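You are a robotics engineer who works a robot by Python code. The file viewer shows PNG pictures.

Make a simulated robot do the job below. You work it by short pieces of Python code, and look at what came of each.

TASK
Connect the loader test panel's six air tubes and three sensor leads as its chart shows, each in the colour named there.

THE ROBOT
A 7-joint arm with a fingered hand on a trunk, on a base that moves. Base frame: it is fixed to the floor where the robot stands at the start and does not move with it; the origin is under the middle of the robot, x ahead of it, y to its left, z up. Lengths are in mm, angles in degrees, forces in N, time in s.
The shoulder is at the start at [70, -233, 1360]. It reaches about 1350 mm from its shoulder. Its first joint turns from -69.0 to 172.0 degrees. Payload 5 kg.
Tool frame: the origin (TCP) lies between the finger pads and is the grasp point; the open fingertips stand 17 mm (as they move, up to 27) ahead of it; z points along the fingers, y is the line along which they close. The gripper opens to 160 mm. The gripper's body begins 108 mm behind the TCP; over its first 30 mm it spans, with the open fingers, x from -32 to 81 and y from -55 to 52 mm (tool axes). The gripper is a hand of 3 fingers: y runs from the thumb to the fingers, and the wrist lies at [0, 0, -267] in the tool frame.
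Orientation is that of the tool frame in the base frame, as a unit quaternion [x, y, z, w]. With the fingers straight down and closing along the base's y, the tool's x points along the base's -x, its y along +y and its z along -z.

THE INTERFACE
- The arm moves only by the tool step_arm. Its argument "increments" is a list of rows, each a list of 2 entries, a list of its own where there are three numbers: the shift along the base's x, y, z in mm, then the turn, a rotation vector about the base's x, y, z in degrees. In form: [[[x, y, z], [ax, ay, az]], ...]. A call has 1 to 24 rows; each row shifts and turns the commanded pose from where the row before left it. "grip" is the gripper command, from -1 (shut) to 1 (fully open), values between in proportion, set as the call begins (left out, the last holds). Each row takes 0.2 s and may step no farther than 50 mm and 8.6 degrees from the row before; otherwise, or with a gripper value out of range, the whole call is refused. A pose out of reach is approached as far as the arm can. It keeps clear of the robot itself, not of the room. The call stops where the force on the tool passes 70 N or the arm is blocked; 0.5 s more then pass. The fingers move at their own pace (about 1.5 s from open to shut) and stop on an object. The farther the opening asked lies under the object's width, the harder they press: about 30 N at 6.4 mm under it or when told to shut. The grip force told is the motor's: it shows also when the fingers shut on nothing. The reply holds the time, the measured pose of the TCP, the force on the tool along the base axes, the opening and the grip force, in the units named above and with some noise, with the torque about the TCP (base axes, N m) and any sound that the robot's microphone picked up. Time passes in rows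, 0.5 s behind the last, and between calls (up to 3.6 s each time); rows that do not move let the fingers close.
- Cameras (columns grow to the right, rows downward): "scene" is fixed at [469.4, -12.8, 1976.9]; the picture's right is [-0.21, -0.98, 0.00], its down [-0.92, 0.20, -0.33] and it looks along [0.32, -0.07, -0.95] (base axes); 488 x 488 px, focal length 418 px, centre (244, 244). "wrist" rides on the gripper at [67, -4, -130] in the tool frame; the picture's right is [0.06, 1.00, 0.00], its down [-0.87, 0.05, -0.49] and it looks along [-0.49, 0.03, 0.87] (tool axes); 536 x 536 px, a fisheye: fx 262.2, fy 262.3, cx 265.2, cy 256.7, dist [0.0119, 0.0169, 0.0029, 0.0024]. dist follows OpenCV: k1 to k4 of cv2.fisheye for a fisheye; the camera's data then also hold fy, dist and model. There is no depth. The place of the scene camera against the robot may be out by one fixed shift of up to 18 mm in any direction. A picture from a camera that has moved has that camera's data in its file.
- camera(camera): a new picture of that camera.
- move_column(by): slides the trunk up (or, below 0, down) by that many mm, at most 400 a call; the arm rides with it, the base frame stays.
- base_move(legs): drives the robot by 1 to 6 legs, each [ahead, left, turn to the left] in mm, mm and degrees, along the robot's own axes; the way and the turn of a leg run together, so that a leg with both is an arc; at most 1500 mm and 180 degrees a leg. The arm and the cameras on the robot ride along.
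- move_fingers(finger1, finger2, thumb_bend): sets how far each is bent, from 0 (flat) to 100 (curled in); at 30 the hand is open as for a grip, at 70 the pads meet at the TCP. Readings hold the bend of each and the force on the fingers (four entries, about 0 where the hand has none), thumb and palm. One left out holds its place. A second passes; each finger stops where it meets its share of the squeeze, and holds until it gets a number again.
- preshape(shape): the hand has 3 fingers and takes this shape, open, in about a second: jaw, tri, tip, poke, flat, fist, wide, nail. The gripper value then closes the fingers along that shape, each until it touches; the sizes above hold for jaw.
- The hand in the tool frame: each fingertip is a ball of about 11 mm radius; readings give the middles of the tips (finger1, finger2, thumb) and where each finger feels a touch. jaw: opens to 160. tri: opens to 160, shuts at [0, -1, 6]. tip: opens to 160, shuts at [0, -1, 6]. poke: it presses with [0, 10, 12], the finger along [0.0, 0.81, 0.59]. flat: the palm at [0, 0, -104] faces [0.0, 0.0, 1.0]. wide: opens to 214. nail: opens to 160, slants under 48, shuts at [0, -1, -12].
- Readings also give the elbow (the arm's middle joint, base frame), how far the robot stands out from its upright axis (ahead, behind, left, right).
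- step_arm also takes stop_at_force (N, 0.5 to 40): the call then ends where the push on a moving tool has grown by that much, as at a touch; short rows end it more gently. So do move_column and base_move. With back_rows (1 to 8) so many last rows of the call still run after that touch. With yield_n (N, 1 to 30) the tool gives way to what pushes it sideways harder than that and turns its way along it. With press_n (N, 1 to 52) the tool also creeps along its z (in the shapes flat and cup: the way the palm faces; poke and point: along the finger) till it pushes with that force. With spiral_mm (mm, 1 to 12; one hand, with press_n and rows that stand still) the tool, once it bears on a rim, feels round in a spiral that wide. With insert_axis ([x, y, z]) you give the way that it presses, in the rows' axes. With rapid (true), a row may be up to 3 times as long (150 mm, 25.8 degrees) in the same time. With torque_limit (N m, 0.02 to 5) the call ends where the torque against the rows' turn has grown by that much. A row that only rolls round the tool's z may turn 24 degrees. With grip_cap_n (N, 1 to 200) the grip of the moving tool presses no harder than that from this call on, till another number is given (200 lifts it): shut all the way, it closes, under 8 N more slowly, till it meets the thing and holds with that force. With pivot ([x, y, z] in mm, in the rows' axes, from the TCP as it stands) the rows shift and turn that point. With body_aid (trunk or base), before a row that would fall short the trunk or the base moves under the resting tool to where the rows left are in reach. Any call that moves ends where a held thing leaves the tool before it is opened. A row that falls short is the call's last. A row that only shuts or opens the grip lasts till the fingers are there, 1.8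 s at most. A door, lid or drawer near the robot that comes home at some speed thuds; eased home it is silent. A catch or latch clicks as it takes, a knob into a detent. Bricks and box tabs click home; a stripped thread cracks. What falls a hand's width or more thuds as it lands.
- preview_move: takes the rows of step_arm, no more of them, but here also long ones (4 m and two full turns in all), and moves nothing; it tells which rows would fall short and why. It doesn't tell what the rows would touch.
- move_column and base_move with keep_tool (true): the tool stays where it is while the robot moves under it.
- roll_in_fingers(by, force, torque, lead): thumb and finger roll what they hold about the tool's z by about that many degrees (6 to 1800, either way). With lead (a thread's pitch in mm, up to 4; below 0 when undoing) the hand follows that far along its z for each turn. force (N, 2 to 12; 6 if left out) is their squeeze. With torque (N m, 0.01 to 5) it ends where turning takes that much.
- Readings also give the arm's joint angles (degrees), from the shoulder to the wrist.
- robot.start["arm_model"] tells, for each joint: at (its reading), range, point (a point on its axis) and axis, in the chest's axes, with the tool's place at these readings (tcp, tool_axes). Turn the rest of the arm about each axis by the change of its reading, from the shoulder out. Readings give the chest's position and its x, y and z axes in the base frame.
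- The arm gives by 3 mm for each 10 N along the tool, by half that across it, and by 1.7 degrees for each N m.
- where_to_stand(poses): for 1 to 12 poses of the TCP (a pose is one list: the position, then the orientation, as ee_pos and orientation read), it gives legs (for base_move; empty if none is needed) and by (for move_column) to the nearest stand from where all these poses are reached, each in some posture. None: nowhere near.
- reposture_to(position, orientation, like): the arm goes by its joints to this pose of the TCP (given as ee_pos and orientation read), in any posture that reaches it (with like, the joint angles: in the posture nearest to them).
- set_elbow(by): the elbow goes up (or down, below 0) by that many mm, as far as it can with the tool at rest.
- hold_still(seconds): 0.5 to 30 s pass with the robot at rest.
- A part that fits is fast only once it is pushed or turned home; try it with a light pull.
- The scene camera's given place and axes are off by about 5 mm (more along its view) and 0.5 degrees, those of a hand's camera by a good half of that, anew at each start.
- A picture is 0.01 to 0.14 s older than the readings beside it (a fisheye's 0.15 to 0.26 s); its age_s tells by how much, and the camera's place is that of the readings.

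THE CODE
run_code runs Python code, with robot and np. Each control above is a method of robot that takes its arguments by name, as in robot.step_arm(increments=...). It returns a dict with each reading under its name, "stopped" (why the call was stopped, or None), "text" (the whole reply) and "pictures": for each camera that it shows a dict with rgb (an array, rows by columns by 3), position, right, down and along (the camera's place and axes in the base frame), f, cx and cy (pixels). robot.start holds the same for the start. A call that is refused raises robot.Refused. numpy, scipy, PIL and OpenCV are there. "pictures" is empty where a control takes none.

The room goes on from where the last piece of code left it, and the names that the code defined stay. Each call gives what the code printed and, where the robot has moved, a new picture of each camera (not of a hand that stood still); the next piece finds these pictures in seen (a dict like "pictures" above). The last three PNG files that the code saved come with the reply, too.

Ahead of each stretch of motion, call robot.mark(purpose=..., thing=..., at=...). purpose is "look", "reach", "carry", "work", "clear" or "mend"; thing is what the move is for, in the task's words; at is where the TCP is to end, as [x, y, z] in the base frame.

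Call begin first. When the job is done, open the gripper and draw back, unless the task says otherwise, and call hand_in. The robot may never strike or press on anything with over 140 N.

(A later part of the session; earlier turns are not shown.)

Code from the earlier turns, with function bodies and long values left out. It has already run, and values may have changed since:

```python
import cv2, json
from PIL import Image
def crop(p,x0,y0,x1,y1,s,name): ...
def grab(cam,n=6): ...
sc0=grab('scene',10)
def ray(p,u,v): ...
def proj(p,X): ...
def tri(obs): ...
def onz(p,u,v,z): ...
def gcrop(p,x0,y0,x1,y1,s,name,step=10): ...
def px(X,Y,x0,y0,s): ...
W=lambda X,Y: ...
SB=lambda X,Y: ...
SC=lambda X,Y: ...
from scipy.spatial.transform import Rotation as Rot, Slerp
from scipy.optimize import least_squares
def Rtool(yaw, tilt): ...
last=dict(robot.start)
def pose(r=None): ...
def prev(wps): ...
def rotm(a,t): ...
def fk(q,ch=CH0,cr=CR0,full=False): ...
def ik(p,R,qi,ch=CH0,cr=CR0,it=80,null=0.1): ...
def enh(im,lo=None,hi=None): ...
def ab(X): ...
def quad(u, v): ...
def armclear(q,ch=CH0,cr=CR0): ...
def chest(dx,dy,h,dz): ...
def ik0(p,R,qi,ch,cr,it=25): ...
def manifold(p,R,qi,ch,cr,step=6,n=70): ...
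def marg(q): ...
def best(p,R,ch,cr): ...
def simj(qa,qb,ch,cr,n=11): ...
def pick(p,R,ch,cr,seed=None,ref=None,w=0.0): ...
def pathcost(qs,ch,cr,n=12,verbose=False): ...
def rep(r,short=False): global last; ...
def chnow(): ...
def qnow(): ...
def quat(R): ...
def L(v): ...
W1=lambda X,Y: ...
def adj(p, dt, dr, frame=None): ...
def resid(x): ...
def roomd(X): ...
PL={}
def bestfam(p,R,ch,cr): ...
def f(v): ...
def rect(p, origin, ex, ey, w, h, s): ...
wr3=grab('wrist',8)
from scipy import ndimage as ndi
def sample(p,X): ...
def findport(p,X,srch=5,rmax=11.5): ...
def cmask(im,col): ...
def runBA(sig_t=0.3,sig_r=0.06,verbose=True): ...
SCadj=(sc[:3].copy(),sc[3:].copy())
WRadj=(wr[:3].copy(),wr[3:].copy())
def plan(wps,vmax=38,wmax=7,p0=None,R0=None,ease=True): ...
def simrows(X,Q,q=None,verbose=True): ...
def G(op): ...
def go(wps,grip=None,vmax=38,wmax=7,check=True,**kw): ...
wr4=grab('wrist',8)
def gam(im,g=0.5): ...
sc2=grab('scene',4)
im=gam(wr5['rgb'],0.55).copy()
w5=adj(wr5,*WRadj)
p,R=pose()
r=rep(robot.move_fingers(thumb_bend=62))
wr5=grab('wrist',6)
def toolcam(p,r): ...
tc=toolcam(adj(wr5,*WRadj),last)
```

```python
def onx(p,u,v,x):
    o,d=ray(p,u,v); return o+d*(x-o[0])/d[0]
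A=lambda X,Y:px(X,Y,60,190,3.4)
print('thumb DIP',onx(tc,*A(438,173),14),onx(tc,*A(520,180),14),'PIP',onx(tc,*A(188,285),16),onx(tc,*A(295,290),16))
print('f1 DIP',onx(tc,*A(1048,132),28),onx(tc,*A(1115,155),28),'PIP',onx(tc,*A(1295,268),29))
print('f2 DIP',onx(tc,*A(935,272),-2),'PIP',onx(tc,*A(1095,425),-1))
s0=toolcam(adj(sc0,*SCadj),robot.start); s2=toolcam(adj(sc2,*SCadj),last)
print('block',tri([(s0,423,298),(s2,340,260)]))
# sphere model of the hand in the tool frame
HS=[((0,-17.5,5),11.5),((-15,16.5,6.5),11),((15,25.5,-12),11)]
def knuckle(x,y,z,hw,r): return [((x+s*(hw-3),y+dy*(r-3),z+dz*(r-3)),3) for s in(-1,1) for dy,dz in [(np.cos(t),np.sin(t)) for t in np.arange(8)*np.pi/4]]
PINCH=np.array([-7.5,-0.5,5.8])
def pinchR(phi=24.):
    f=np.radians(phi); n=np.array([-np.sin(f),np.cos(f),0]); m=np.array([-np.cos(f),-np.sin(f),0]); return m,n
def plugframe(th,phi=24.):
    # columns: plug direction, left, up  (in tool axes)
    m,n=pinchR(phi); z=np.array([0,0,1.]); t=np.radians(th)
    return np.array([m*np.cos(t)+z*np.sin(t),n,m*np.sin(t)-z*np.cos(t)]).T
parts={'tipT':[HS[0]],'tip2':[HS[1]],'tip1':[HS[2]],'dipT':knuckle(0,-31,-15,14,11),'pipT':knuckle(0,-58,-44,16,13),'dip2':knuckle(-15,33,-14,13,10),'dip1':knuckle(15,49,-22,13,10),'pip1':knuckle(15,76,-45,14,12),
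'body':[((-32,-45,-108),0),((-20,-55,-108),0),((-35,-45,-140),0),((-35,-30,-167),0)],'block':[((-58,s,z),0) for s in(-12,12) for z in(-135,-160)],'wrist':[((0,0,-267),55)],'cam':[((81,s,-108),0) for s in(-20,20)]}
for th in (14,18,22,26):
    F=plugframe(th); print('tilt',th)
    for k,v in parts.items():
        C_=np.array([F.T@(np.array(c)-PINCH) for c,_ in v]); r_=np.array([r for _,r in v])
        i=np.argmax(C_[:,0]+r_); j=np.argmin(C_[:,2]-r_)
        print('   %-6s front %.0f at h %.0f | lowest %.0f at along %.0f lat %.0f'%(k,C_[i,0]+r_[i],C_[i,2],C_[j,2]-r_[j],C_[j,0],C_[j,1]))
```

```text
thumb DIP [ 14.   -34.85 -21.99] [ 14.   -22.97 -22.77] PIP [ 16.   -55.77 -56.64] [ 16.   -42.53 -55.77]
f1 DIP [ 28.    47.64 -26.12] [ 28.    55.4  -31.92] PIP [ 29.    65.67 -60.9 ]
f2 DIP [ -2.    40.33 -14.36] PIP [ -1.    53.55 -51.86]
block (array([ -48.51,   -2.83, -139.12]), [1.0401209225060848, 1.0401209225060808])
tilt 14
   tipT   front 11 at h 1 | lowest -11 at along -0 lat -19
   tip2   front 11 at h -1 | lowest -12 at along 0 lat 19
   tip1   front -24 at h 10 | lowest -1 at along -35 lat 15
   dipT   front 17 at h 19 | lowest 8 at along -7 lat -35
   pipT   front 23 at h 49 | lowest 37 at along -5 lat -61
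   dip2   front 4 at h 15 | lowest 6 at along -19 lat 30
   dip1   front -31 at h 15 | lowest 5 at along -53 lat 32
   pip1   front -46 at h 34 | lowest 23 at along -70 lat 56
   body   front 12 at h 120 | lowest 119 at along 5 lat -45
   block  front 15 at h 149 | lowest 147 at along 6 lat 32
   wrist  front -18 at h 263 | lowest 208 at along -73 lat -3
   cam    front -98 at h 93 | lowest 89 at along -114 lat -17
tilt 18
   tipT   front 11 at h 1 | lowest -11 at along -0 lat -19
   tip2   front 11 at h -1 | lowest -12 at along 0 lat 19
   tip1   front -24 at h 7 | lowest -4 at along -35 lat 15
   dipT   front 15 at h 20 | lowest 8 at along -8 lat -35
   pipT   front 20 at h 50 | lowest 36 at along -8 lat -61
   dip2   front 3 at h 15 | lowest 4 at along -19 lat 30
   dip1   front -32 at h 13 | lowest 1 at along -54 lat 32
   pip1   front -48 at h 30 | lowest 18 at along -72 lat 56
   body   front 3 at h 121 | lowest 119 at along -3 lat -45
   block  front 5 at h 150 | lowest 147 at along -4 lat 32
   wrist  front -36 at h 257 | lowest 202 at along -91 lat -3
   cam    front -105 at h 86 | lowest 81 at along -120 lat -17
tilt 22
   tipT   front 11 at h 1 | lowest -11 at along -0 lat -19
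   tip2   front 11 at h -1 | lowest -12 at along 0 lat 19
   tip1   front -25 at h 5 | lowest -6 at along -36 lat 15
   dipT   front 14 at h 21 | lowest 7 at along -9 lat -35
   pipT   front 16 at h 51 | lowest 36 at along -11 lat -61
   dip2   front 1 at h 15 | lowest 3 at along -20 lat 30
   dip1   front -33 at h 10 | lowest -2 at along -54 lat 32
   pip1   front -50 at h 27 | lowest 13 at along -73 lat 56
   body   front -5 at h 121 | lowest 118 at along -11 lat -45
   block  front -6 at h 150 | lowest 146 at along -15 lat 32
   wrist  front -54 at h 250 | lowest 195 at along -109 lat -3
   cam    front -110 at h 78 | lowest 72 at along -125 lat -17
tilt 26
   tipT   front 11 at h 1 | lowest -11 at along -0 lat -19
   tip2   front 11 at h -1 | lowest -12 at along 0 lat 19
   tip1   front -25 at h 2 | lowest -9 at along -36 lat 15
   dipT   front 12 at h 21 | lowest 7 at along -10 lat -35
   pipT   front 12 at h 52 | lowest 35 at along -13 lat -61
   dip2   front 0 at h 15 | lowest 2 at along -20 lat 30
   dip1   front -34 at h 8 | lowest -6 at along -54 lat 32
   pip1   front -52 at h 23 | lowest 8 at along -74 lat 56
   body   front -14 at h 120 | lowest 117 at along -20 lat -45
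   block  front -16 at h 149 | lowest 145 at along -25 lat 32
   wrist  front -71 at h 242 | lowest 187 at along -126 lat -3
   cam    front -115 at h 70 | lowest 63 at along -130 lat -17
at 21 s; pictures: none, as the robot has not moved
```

```python
TH=22; FP=plugframe(TH)
def udir(yaw,pitch=0.):
    y,p=np.radians(yaw),np.radians(pitch); return np.array([np.cos(y)*np.cos(p),np.sin(y)*np.cos(p),np.sin(p)])
def cylpts(c,u,s0,s1,r0,r1=None,n=40):
    r1=r0 if r1 is None else r1
    e=np.cross(u,[0.01,0.02,1.]); e/=np.linalg.norm(e); f=np.cross(u,e); t=np.linspace(0,2*np.pi,n,endpoint=False)
    ring=np.cos(t)[:,None]*e+np.sin(t)[:,None]*f
    return np.r_[c+u*s0+ring*r0,c+u*s1+ring*r1]
from scipy.spatial import ConvexHull
def sdhull(pts,UV):
    h=ConvexHull(pts); return (UV@h.equations[:,:2].T+h.equations[:,2]).max(1)
def colprob(im,col):
    im=im.astype(float); r,g,b=im[...,0],im[...,1],im[...,2]; s=(r+g+b)/3
    if col=='y': return ((r+g)/2-b+4)
    if col=='b': return (b-r-8)
    if col=='w': return np.minimum(np.minimum(r,g),b)
BL,BR=30.,7.5
def softmask(p,col,c,u):
    v=colprob(p['rgb'],col)
    pts=proj(p,cylpts(c,u,-BL/2,BL/2,BR)); lo=np.maximum(pts.min(0).astype(int)-12,0); hi=np.minimum(pts.max(0).astype(int)+13,v.shape[::-1])
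    U_,V_=np.meshgrid(np.arange(lo[0],hi[0]),np.arange(lo[1],hi[1])); UV=np.c_[U_.ravel(),V_.ravel()].astype(float)
    sub=v[lo[1]:hi[1],lo[0]:hi[0]]
    mx=ndi.maximum_filter(sub,5); mn=ndi.minimum_filter(sub,5)
    if col=='w':
        top=np.percentile(sub,93); bg=np.median(sub); thr=(top*0.4+bg*0.6)
        m=np.clip((sub-thr)/(0.5*(top-bg))+0.5,0,1)
    else:
        m=np.clip(sub/np.maximum(mx,35),0,1); m=np.clip((m-0.15)/0.7,0,1)
    lum=p['rgb'][lo[1]:hi[1],lo[0]:hi[0]].astype(float).max(-1)
    return UV,m.ravel(),lum.ravel()
def fitplug(pics,col,c0,yaw0,freez=False,freedim=False,show=None):
    c=np.array(c0,float); x=np.r_[c,yaw0,BL,BR]
    for it in range(3):
        data=[]
        for p in pics:
            u=udir(x[3]); UV,m,lum=softmask(p,col,x[:3],u)
            w=(sdhull(proj(p,cylpts(x[:3],u,-BL/2-25,-BL/2,5.5)),UV)>1.0)&(sdhull(proj(p,cylpts(x[:3],u,-BL/2,BL/2,BR)),UV)<(8 if it==0 else 4))
            if col=='w': w&=sdhull(proj(p,cylpts(x[:3],u,BL/2,BL/2+15,3.5)),UV)>0.5
            data.append((p,UV[w],m[w]))
        def res(x):
            r=[np.clip(0.5-sdhull(proj(p,cylpts(x[:3],udir(x[3]),-x[4]/2,x[4]/2,x[5])),UV)/(4 if it==0 else 1.8),0,1)-m for p,UV,m in data]
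            return np.concatenate(r+[[(x[2]-c[2])*(0.01 if freez else 100),(x[4]-BL)*(0.01 if freedim else 100),(x[5]-BR)*(0.01 if freedim else 100)]])
        s=least_squares(res,x,diff_step=None,x_scale=1,jac=lambda x:np.array([(res(x+d)-res(x-d))/0.1 for d in np.eye(6)*0.05]).T,max_nfev=25); x=s.x
    if show: overlay(pics[-1],x[:3],udir(x[3]),show,col)
    return x,np.sqrt(np.mean(s.fun**2))
def overlay(p,c,u,name,col='y',extra=(),half=45,s=8,g=0.7):
    uv=proj(p,c); x0=int(np.clip(uv[0]-half,0,p['rgb'].shape[1]-2*half)); y0=int(np.clip(uv[1]-half,0,p['rgb'].shape[0]-2*half))
    im=cv2.resize(gam(p['rgb'],g)[y0:y0+2*half,x0:x0+2*half],None,fx=s,fy=s,interpolation=cv2.INTER_CUBIC); raw=im.copy()
    T=lambda q:np.round((q-[x0,y0]+.5)*s-.5).astype(np.int32)
    pr=4.5 if col=='y' else 3.
    for a,b,r0,r1 in [(-BL/2,BL/2,BR,BR),(BL/2,BL/2+PINL[col],pr,pr),(-BL/2-8,-BL/2,3.8,5.2)]:
        q=proj(p,cylpts(c,u,a,b,r0,r1)); cv2.polylines(im,[T(q[ConvexHull(q).vertices])],True,(255,0,0),1)
    for E in extra: cv2.polylines(im,[T(proj(p,E))],True,(0,255,0),1)
    Image.fromarray(np.hstack([raw,im])).save(name)
PINL={'y':12.,'b':14.,'w':14.}
w3=adj(wr3,*WRadj); w4=adj(wr4,*WRadj)
for k in ('y1','y2','y3','y4'):
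    print(k,fitplug([w3,w4],'y',PL[k][0],PL[k][1],True,True,show='a.png' if k=='y4' else None), fitplug([w3],'y',PL[k][0],PL[k][1])[0][:4],fitplug([w4],'y',PL[k][0],PL[k][1])[0][:4])
for k in ('b1','b2'):
    print(k,fitplug([w3],'b',PL[k][0],PL[k][1],False,True,show='b.png'))
```

```text
y1 (array([ 554.35, -345.48,  827.28,  -89.29,   26.54,    6.78]), np.float64(0.07595332443186989)) [ 554.39 -343.71  826.97  -89.56] [ 554.26 -343.28  826.97  -89.95]
y2 (array([ 591.79, -344.27,  827.42,  -89.37,   27.09,    6.73]), np.float64(0.07858380052888922)) [ 591.88 -342.95  826.97  -89.41] [ 591.63 -342.39  826.97  -89.65]
y3 (array([ 650.79, -331.45,  827.61,  -86.1 ,   27.41,    6.86]), np.float64(0.09046105332368021)) [ 650.87 -330.55  826.97  -86.23] [ 650.59 -329.89  826.97  -86.24]
y4 (array([ 687.91, -327.97,  828.3 ,  -85.86,   27.19,    6.77]), np.float64(0.09257701814152856)) [ 688.5  -327.91  826.97  -85.72] [ 687.91 -326.93  826.97  -86.77]
b1 (array([ 709.16, -167.02,  826.97,  -78.27,   27.35,    6.52]), np.float64(0.06821608664423481))
b2 (array([ 740.97, -159.32,  826.97,  -74.45,   27.6 ,    6.39]), np.float64(0.06189753314030166))
at 21 s; pictures: a.png, b.png
```

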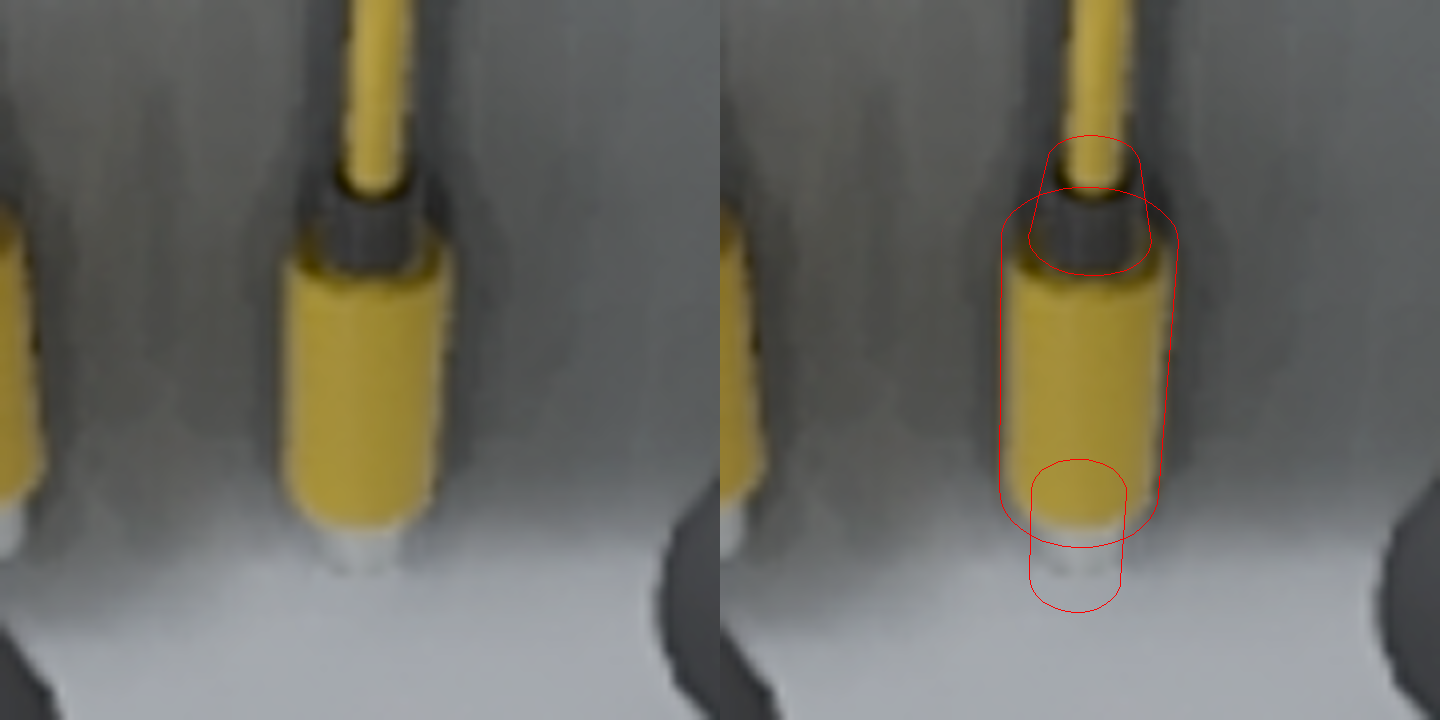

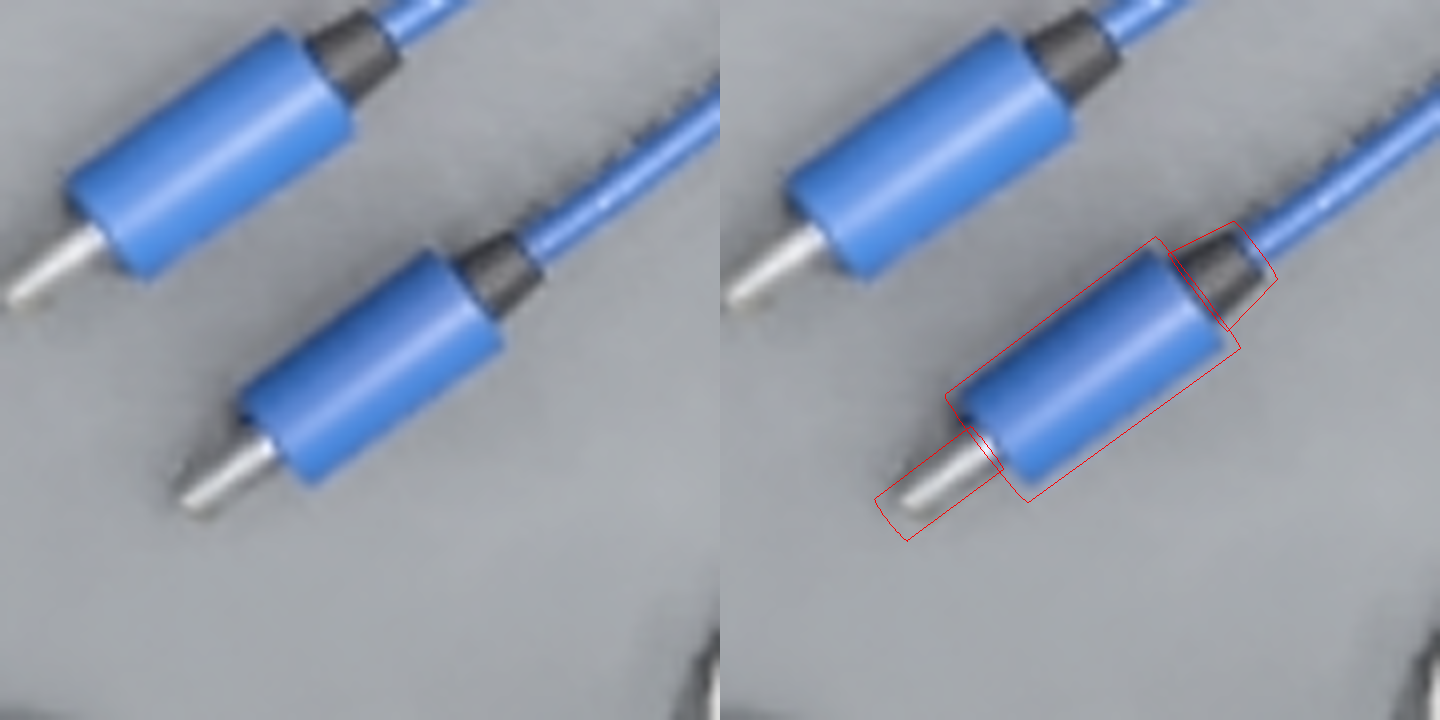

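```python
BL,BR=27.6,6.8; PINL={'y':11.5,'b':12.5,'w':12.5}
FP=plugframe(22,24.5)
def Rplug(yaw,pitch=0.,roll=0.): return Rot.from_euler('ZYX',[yaw,-pitch,roll],degrees=True).as_matrix()
def handpose(pt,yaw,pitch=0.,roll=0.):
    R=Rplug(yaw,pitch,roll)@FP.T; return np.asarray(pt,float)-R@PINCH,R
x,e=fitplug([w3,w4],'y',PL['y4'][0],PL['y4'][1],True); print(x,e)
c4,yaw4=x[:3].copy(),x[3]; c4[2]=827.3
g=c4-udir(yaw4)*4.5+[0,0,4.2]
robot.mark(purpose='reach',thing='yellow sensor lead plug',at=L(handpose(g,yaw4)[0]))
r=rep(robot.move_fingers(thumb_bend=65)); print(r['fingertips'])
r=go([handpose(g+[0,0,22],yaw4)])
wa=adj(grab('wrist',4),*WRadj)
x,e=fitplug([wa],'y',c4,yaw4,show='a.png'); print(x,e)
p,R=pose(); print([p+R@np.array(t) for t in r['fingertips']])
```

```text
[ 687.92 -327.95  828.18  -85.79   27.6     6.8 ] 0.08660931837335725
ee_pos [688.9, -317.3, 875.8] | contact_force [-0.2, 0.5, 0.2] | moment [0.03, 0.02, -0.03] | opening 38.3 | grip_force 0.0 | joint angles [14.8, 21.7, -20.8, 97.0, 10.9, -109.5, 1.9] | elbow [197.2, -378.7, 1040.2]  
     ['mean force: [-0.36, -0.05, -0.08]']
[[15.3, 25.5, -11.9], [-15.3, 22.7, 7.3], [0.0, -22.2, 4.8]]
sim end q [  13.   20.  -17.   96.    1. -107.  -17.] min margin 6 min clear 139 rows 6
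ee_pos [683.8, -315.8, 856.0] | contact_force [0.0, 0.2, 0.1] | moment [0.0, 0.03, 0.03] | opening 38.3 | grip_force 0.0 | joint angles [12.8, 19.8, -17.5, 96.5, 1.3, -106.9, -16.7] | elbow [184.7, -364.0, 1027.3]  
     ["joints allow a turn about the tool's z of: [230.0, -190.0]"]
[ 689.4  -327.22  827.3   -85.69   27.6     6.8 ] 0.07461757894387001
[array([ 698.64, -287.48,  857.83]), array([ 711.25, -320.76,  851.02]), array([ 664.4 , -327.57,  854.97])]
at 23 s; pictures: scene, wrist, a.png
```

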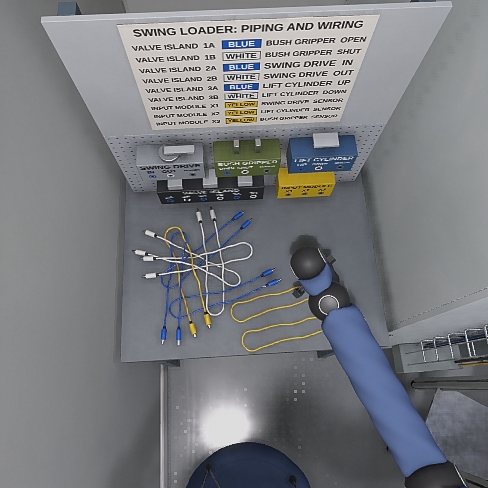

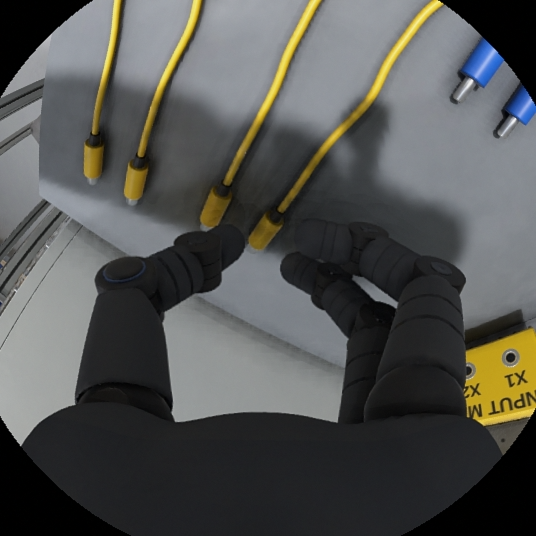

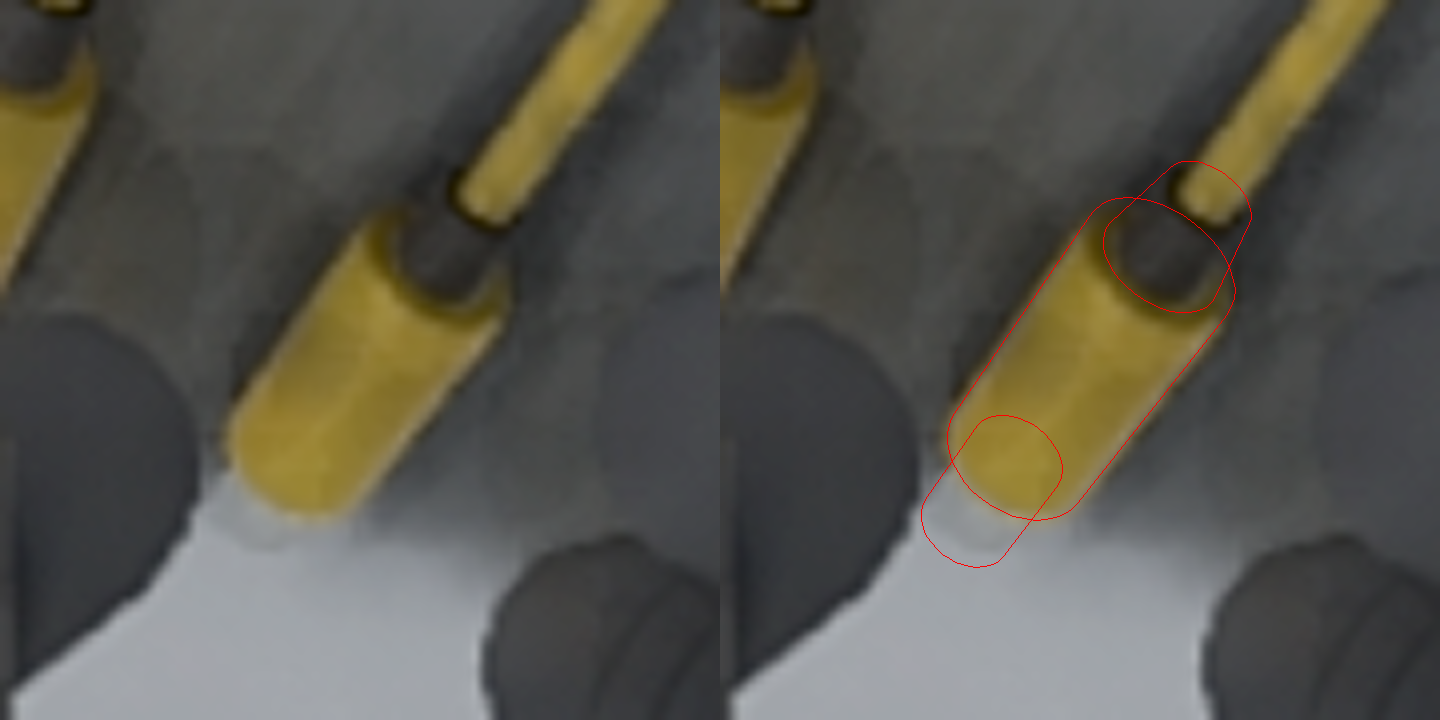

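```python
FP=plugframe(22,24.5)@Rot.from_euler('x',-4,degrees=True).as_matrix()
def tips(r=None):
    r=r or last; p,R=pose(r); return np.array([p+R@np.array(t) for t in r['fingertips']])
c4=np.array([689.0,-327.4,827.3]); g=c4-udir(yaw4)*4.5+[0,0,4.2]
pt,Rg=handpose(g+[0,0,6],yaw4); print([pt+Rg@np.array(t) for t in last['fingertips']])
rows,X,Q=plan([(pt,Rg)],vmax=8,wmax=3,ease=False)
rows+=[[[0,0,-2.],[0,0,0]]]*5
r=rep(robot.step_arm(increments=rows,stop_at_force=2.5)); print(tips(),r['finger forces'])
```

```text
[array([ 699.85, -286.13,  843.08]), array([ 712.92, -319.35,  836.87]), array([ 665.93, -326.23,  837.64])]
ee_pos [685.7, -313.7, 836.1] | contact_force [0.7, 0.5, 0.6] | moment [0.02, -0.03, 0.02] | opening 38.4 | grip_force 0.5 | joint angles [11.3, 20.6, -18.5, 96.6, 2.2, -102.0, -14.6] | elbow [169.6, -372.9, 1029.6] | STOP stopped in row 7: the force on the tool changed by as much as was asked; the commanded pose now lies on the row's line, as far along as the tool got
     ['touch: [-, -, [7.2, -26.2, 17.0]]', "joints allow a turn about the tool's z of: [230.0, -210.0]", "stopped in row 7: the force on the tool changed by as much as was asked; the commanded pose now lies on the row's line, as far along as the tool got"]
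[[ 700.46 -285.43  839.08]
 [ 713.39 -318.69  832.8 ]
 [ 666.38 -325.41  833.77]] [0.1, 0.1, 0.1, 0.1, 0.5, 0.0]
at 25 s; pictures: scene, wrist
```

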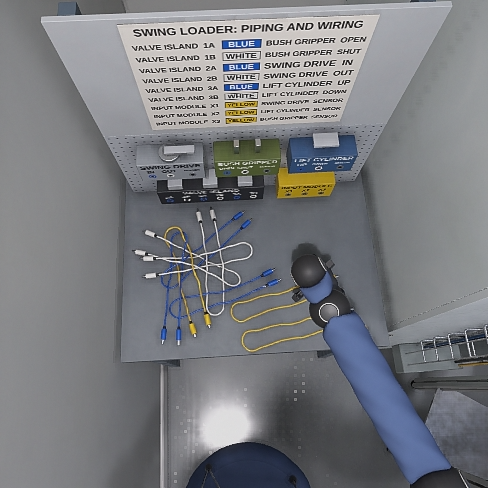

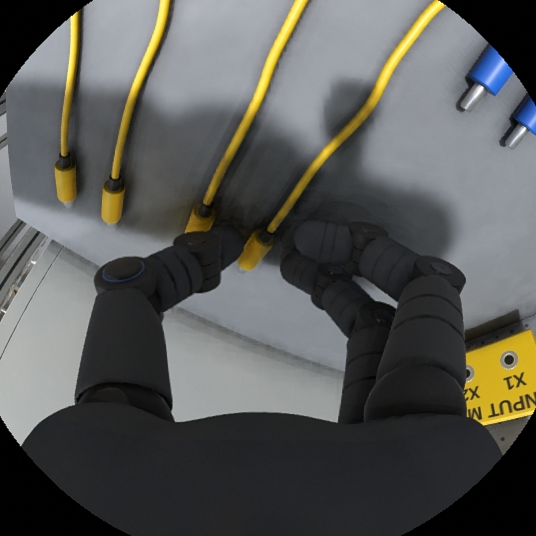

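```python
r=rep(robot.move_fingers(finger2=71,thumb_bend=71)); print(r['fingertips'],r['bend'],r['finger forces']); print(tips())
wa=adj(grab('wrist',4),*WRadj)
gcrop(gam(wa['rgb'],0.6),190,180,350,320,8,'a.png',10)
```

```text
ee_pos [686.9, -312.8, 838.8] | contact_force [0.2, 0.0, 4.1] | moment [-0.01, 0.0, 0.01] | opening 27.8 | grip_force 10.2 | joint angles [11.3, 20.6, -18.5, 96.7, 2.1, -102.0, -14.6] | elbow [169.6, -372.9, 1029.6]  
     ['mean force: [0.07, 0.1, 2.81]', 'touch: [-, [-8.6, 5.5, 16.0], [0.4, -6.3, 13.1]]']
[[15.3, 25.5, -11.9], [-15.5, 8.9, 5.7], [0.1, -10.1, 5.0]] [67.0, 71.0, 70.0] [0.1, 8.6, 0.0, 0.1, 10.8, 0.0]
[[ 701.64 -284.52  841.84]
 [ 702.28 -323.53  838.4 ]
 [ 678.32 -319.09  835.07]]
at 27 s; pictures: scene, wrist, a.png
```

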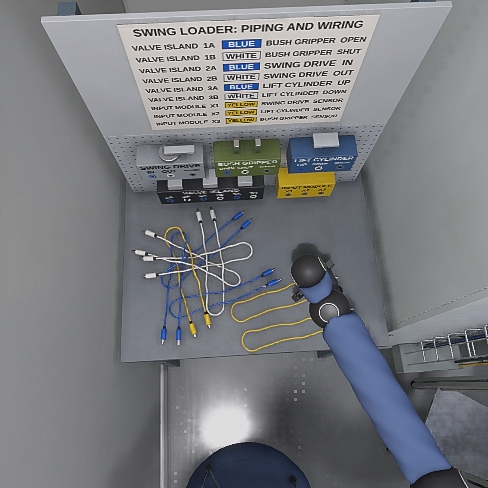

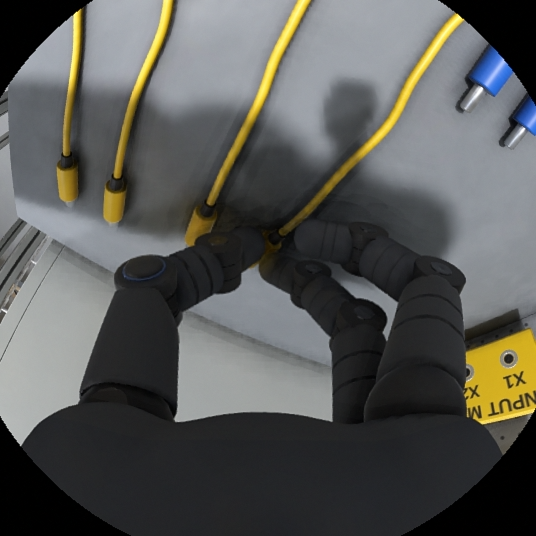

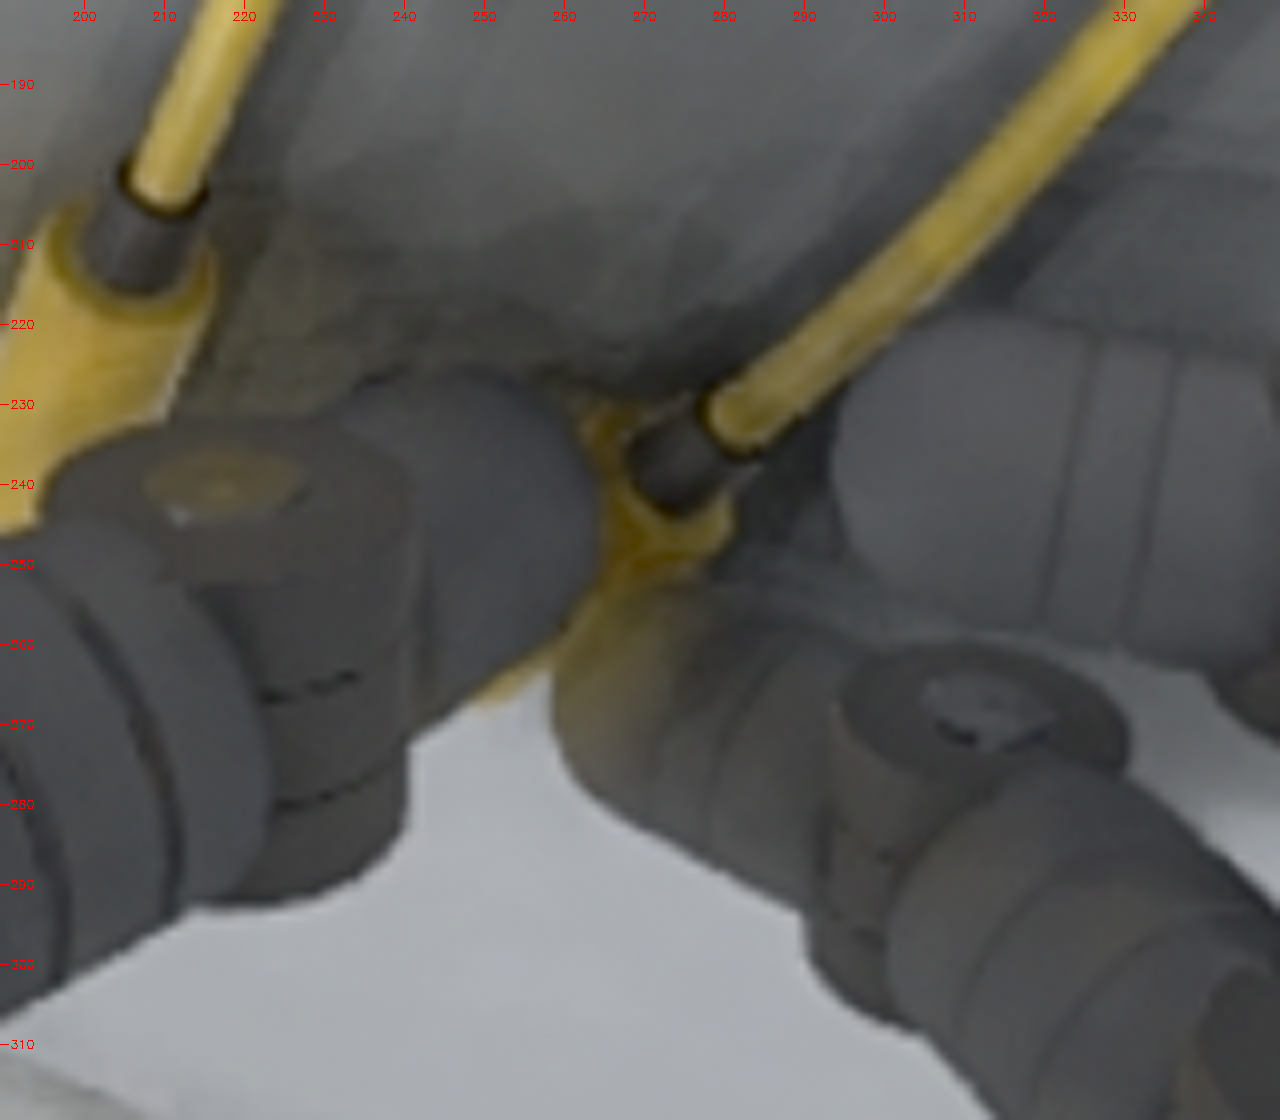

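```python
r=rep(robot.hold_still(seconds=0.5)); print(r['fingertips'],r['bend'],r['finger forces']); print(tips())
wa=adj(grab('wrist',4),*WRadj)
for z in (826,828,831):
    B=onz(wa,282.5,232.5,z); print(z,B)
B=onz(wa,282.5,232.5,828)
for yw in (-72,):
    overlay(wa,B+udir(yw)*(BL/2+7),udir(yw),'a.png',half=35,s=10)
```

```text
ee_pos [686.8, -312.9, 838.7] | contact_force [0.6, 0.0, 3.3] | moment [0.02, 0.05, 0.03] | opening 27.3 | grip_force 9.8 | joint angles [11.3, 20.6, -18.4, 96.7, 2.1, -102.0, -14.6] | elbow [169.6, -372.9, 1029.6]  
     ['mean force: [0.63, 0.63, 3.19]', 'touch: [-, [-9.7, 6.2, 15.8], [0.4, -6.4, 12.5]]']
[[15.3, 25.5, -11.9], [-15.5, 8.9, 5.7], [0.1, -10.1, 5.0]] [67.0, 71.0, 70.0] [0.0, 8.2, 0.1, 0.1, 10.7, 0.0]
[[ 701.54 -284.62  841.74]
 [ 702.18 -323.63  838.3 ]
 [ 678.22 -319.19  834.97]]
826 [ 695.29 -305.37  826.  ]
828 [ 694.3  -303.61  828.  ]
831 [ 692.82 -300.99  831.  ]
at 27 s; pictures: scene, wrist, a.png
```

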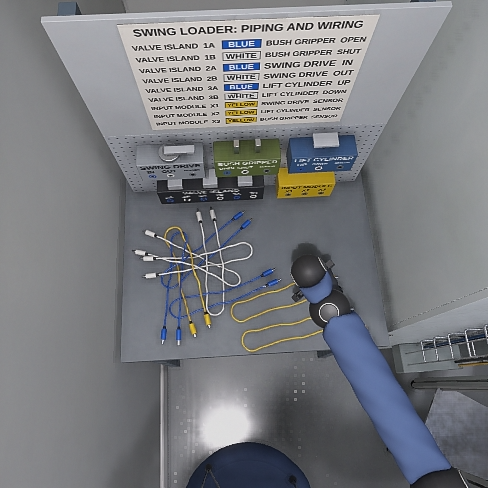

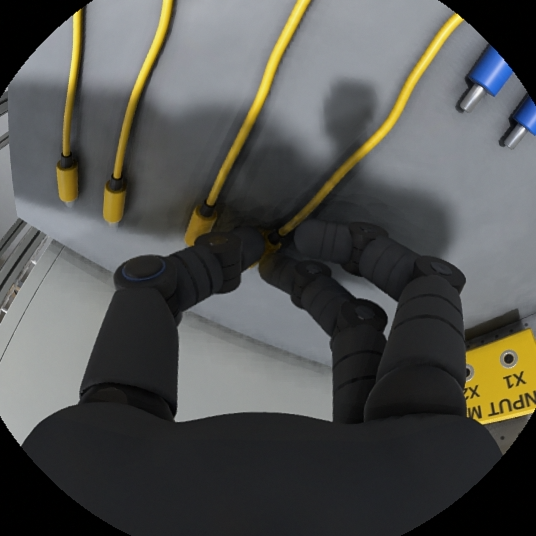

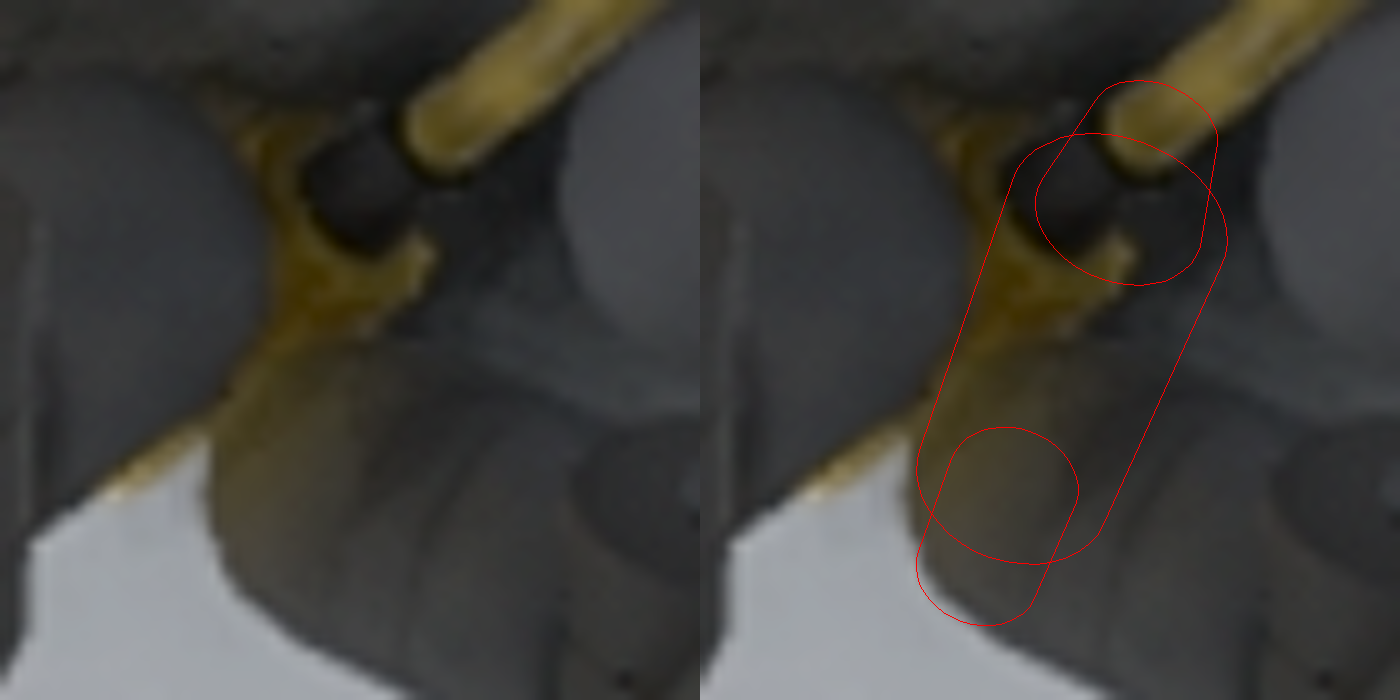

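```python
robot.mark(purpose='mend',thing='yellow sensor lead plug',at=L(pose()[0]))
r=rep(robot.move_fingers(finger2=65.5,thumb_bend=65.5)); print(r['fingertips'],r['bend'],r['finger forces']); print(tips())
wa=adj(grab('wrist',4),*WRadj)
overlay(wa,np.array([689.6,-323.9,828]),udir(-103),'a.png',half=35,s=10)
```

```text
ee_pos [686.0, -314.5, 837.6] | contact_force [0.2, 0.0, 0.4] | moment [-0.03, 0.02, 0.02] | opening 36.7 | grip_force 0.6 | joint angles [11.3, 20.6, -18.5, 96.6, 2.1, -102.0, -14.6] | elbow [169.6, -372.9, 1029.6]  
     ['mean force: [-0.11, 0.02, 1.05]', 'touch: [-, -, [7.2, -22.8, 19.6]]']
[[15.3, 25.5, -11.9], [-15.8, 20.4, 6.2], [0.2, -20.1, 5.1]] [67.0, 65.0, 65.0] [0.1, 0.1, 0.1, 0.0, 0.2, 0.1]
[[ 700.76 -286.23  840.58]
 [ 711.78 -320.52  835.72]
 [ 668.48 -325.22  834.72]]
at 29 s; pictures: scene, wrist, a.png
```

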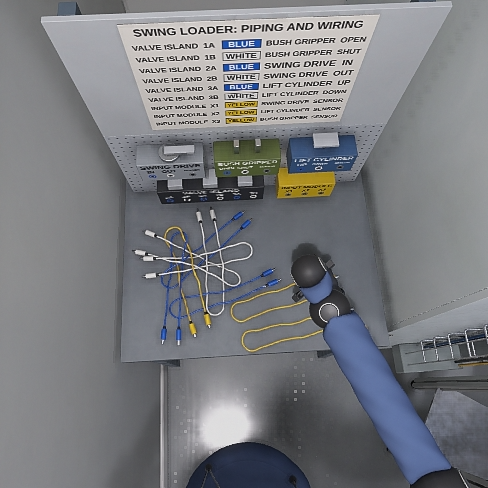

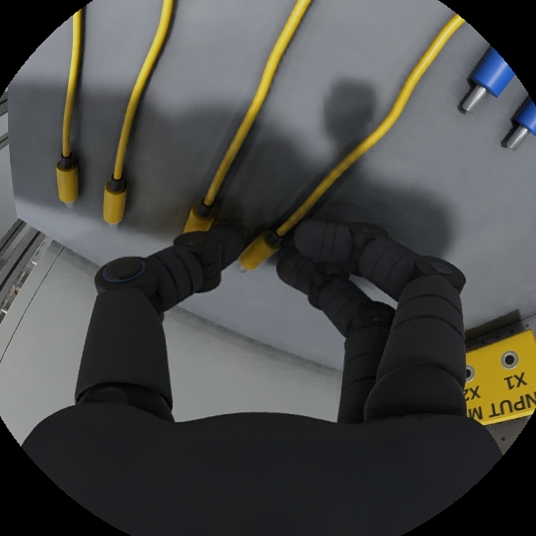

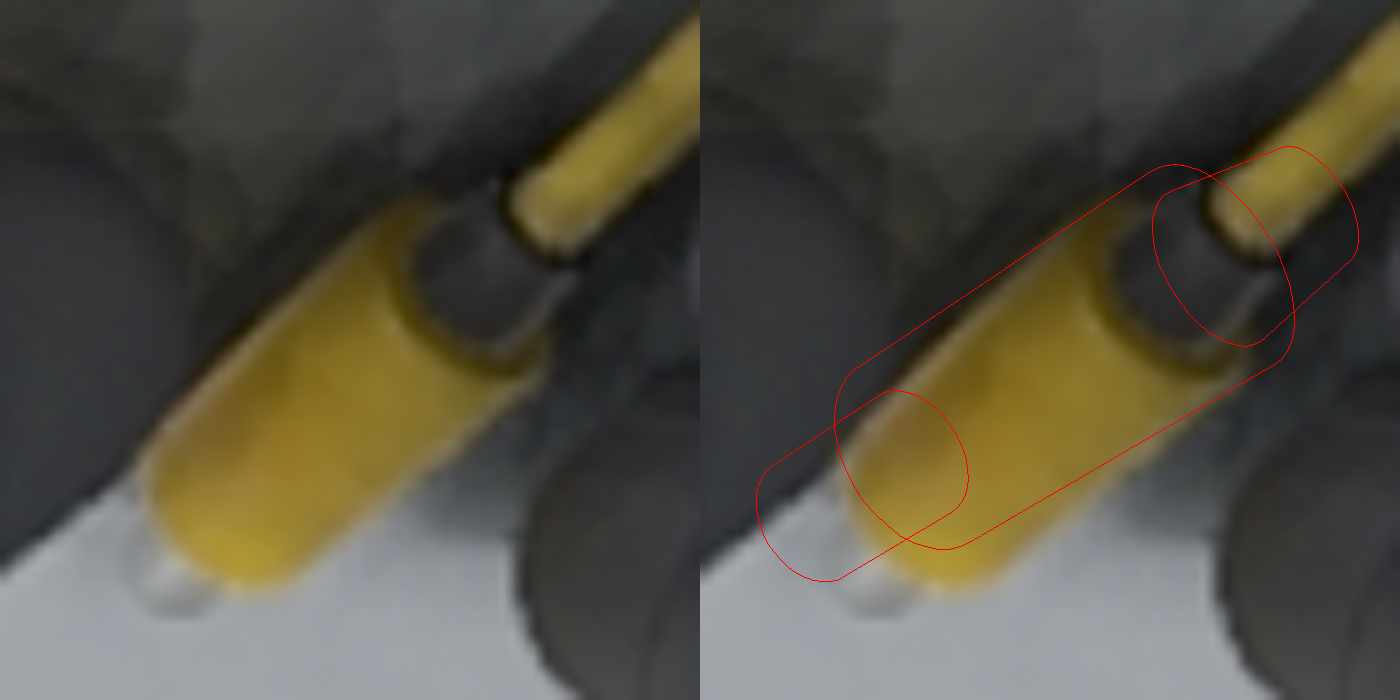

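```python
x,e=fitplug([wa],'y',[689.6,-326,827.5],-93,show='a.png'); print(x,e)
F2=np.array([-15.4,15.0,6.6]); TB=np.array([0.1,-15.0,5.0])   # tip centres at the pinch
def mkFP(th,drop):
    n=(F2-TB)/np.linalg.norm(F2-TB); z=np.array([0,0,1.]); z=z-n*(z@n); z/=np.linalg.norm(z); m=np.cross(z,n)
    t=np.radians(th); u=m*np.cos(t)+z*np.sin(t); up=np.cross(u,n)
    F=np.array([u,n,up]).T
    return F@Rot.from_euler('x',np.arcsin(drop/np.linalg.norm(F2-TB))).as_matrix()
FP=mkFP(20,1.0); PINCH=(F2+TB)/2+0.5*(F2-TB)/np.linalg.norm(F2-TB)
print(FP,FP.T@(F2-PINCH),FP.T@(TB-PINCH),FP.T@(np.array([15.3,25.5,-11.9])-PINCH))
c4=x[:3].copy(); yaw4=x[3]
g=c4-udir(yaw4)*4.5; g[2]=834.0
pt,Rg=handpose(g+[0,0,2.5],yaw4); print([pt+Rg@np.array(t) for t in last['fingertips']])
rows,X,Q=plan([(pt,Rg)],vmax=4,wmax=3,ease=False)
rows+=[[[0,0,-1.5],[0,0,0]]]*6
r=rep(robot.step_arm(increments=rows,stop_at_force=5)); print(tips(),r['finger forces'])
```

```text
[ 690.63 -327.96  827.5   -93.55   27.6     6.8 ] 0.08027981093419519
[[-0.83 -0.47 -0.31]
 [-0.45  0.88 -0.14]
 [ 0.34  0.02 -0.94]] [ 0.   16.4  -0.49] [ -0.   -17.4    0.51] [-36.4   10.95   5.85]
[array([ 704.09, -287.82,  842.35]), array([ 712.35, -322.59,  835.74]), array([ 668.87, -324.33,  837.62])]
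ee_pos [686.9, -314.0, 838.1] | contact_force [-1.4, 0.2, 3.4] | moment [-0.01, -0.1, -0.01] | opening 38.7 | grip_force 2.0 | joint angles [12.9, 18.1, -15.8, 93.8, 2.6, -105.8, -15.7] | elbow [185.4, -350.1, 1024.3] | STOP stopped in row 7: the force on the tool changed by as much as was asked; the commanded pose now lies on the row's line, as far along as the tool got
     ['touch: [-, [-9.2, 19.7, 19.5], -]', "joints allow a turn about the tool's z of: [230.0, -200.0]", "stopped in row 7: the force on the tool changed by as much as was asked; the commanded pose now lies on the row's line, as far along as the tool got"]
[[ 703.63 -286.83  840.89]
 [ 713.72 -320.07  833.73]
 [ 666.3  -324.34  836.79]] [0.0, 3.6, 0.1, 0.0, 0.0, 0.0]
at 31 s; pictures: scene, wrist, a.png
```

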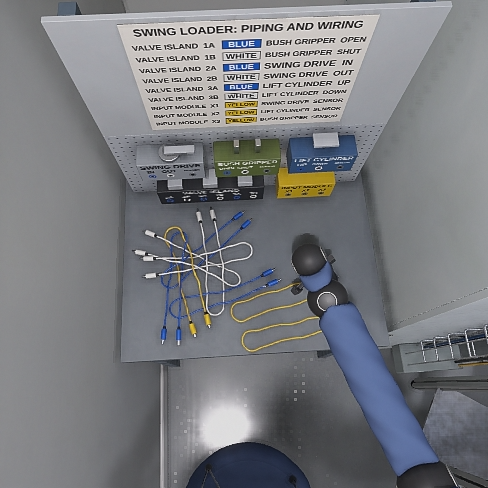

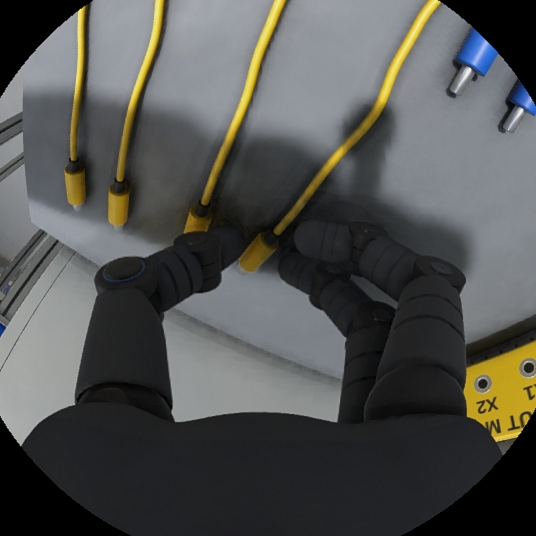

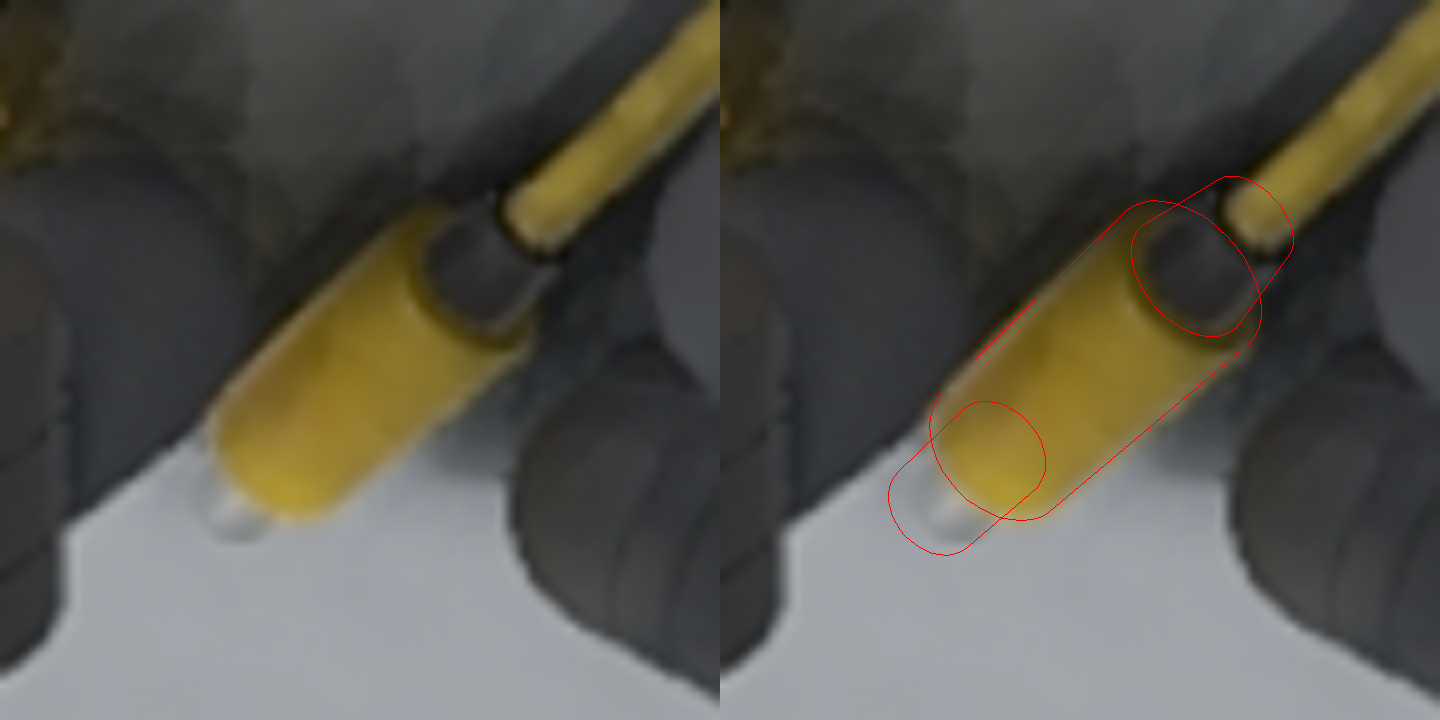

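```python
r=rep(robot.move_fingers(finger2=69,thumb_bend=69)); print(r['fingertips'],r['bend'],r['finger forces']); print(tips())
wa=adj(grab('wrist',4),*WRadj)
overlay(wa,c4,udir(yaw4),'a.png',half=35,s=10)
```

```text
ee_pos [687.4, -313.3, 839.5] | contact_force [1.6, 2.1, 4.1] | moment [-0.03, -0.08, 0.05] | opening 30.7 | grip_force 5.8 | joint angles [13.0, 18.1, -15.8, 93.8, 2.5, -105.8, -15.7] | elbow [186.6, -347.3, 1025.5]  
     ['mean force: [0.08, 0.43, 4.7]', 'touch: [-, [-9.4, 7.2, 18.7], [-3.1, -4.9, 10.4]]']
[[15.3, 25.5, -11.9], [-15.5, 11.0, 9.0], [0.0, -15.1, 4.9]] [67.0, 69.0, 69.0] [0.0, 8.0, 0.0, 0.0, 3.0, 0.0]
[[ 704.06 -286.09  842.29]
 [ 703.93 -325.24  834.37]
 [ 673.72 -320.96  837.02]]
at 32 s; pictures: scene, wrist, a.png
```

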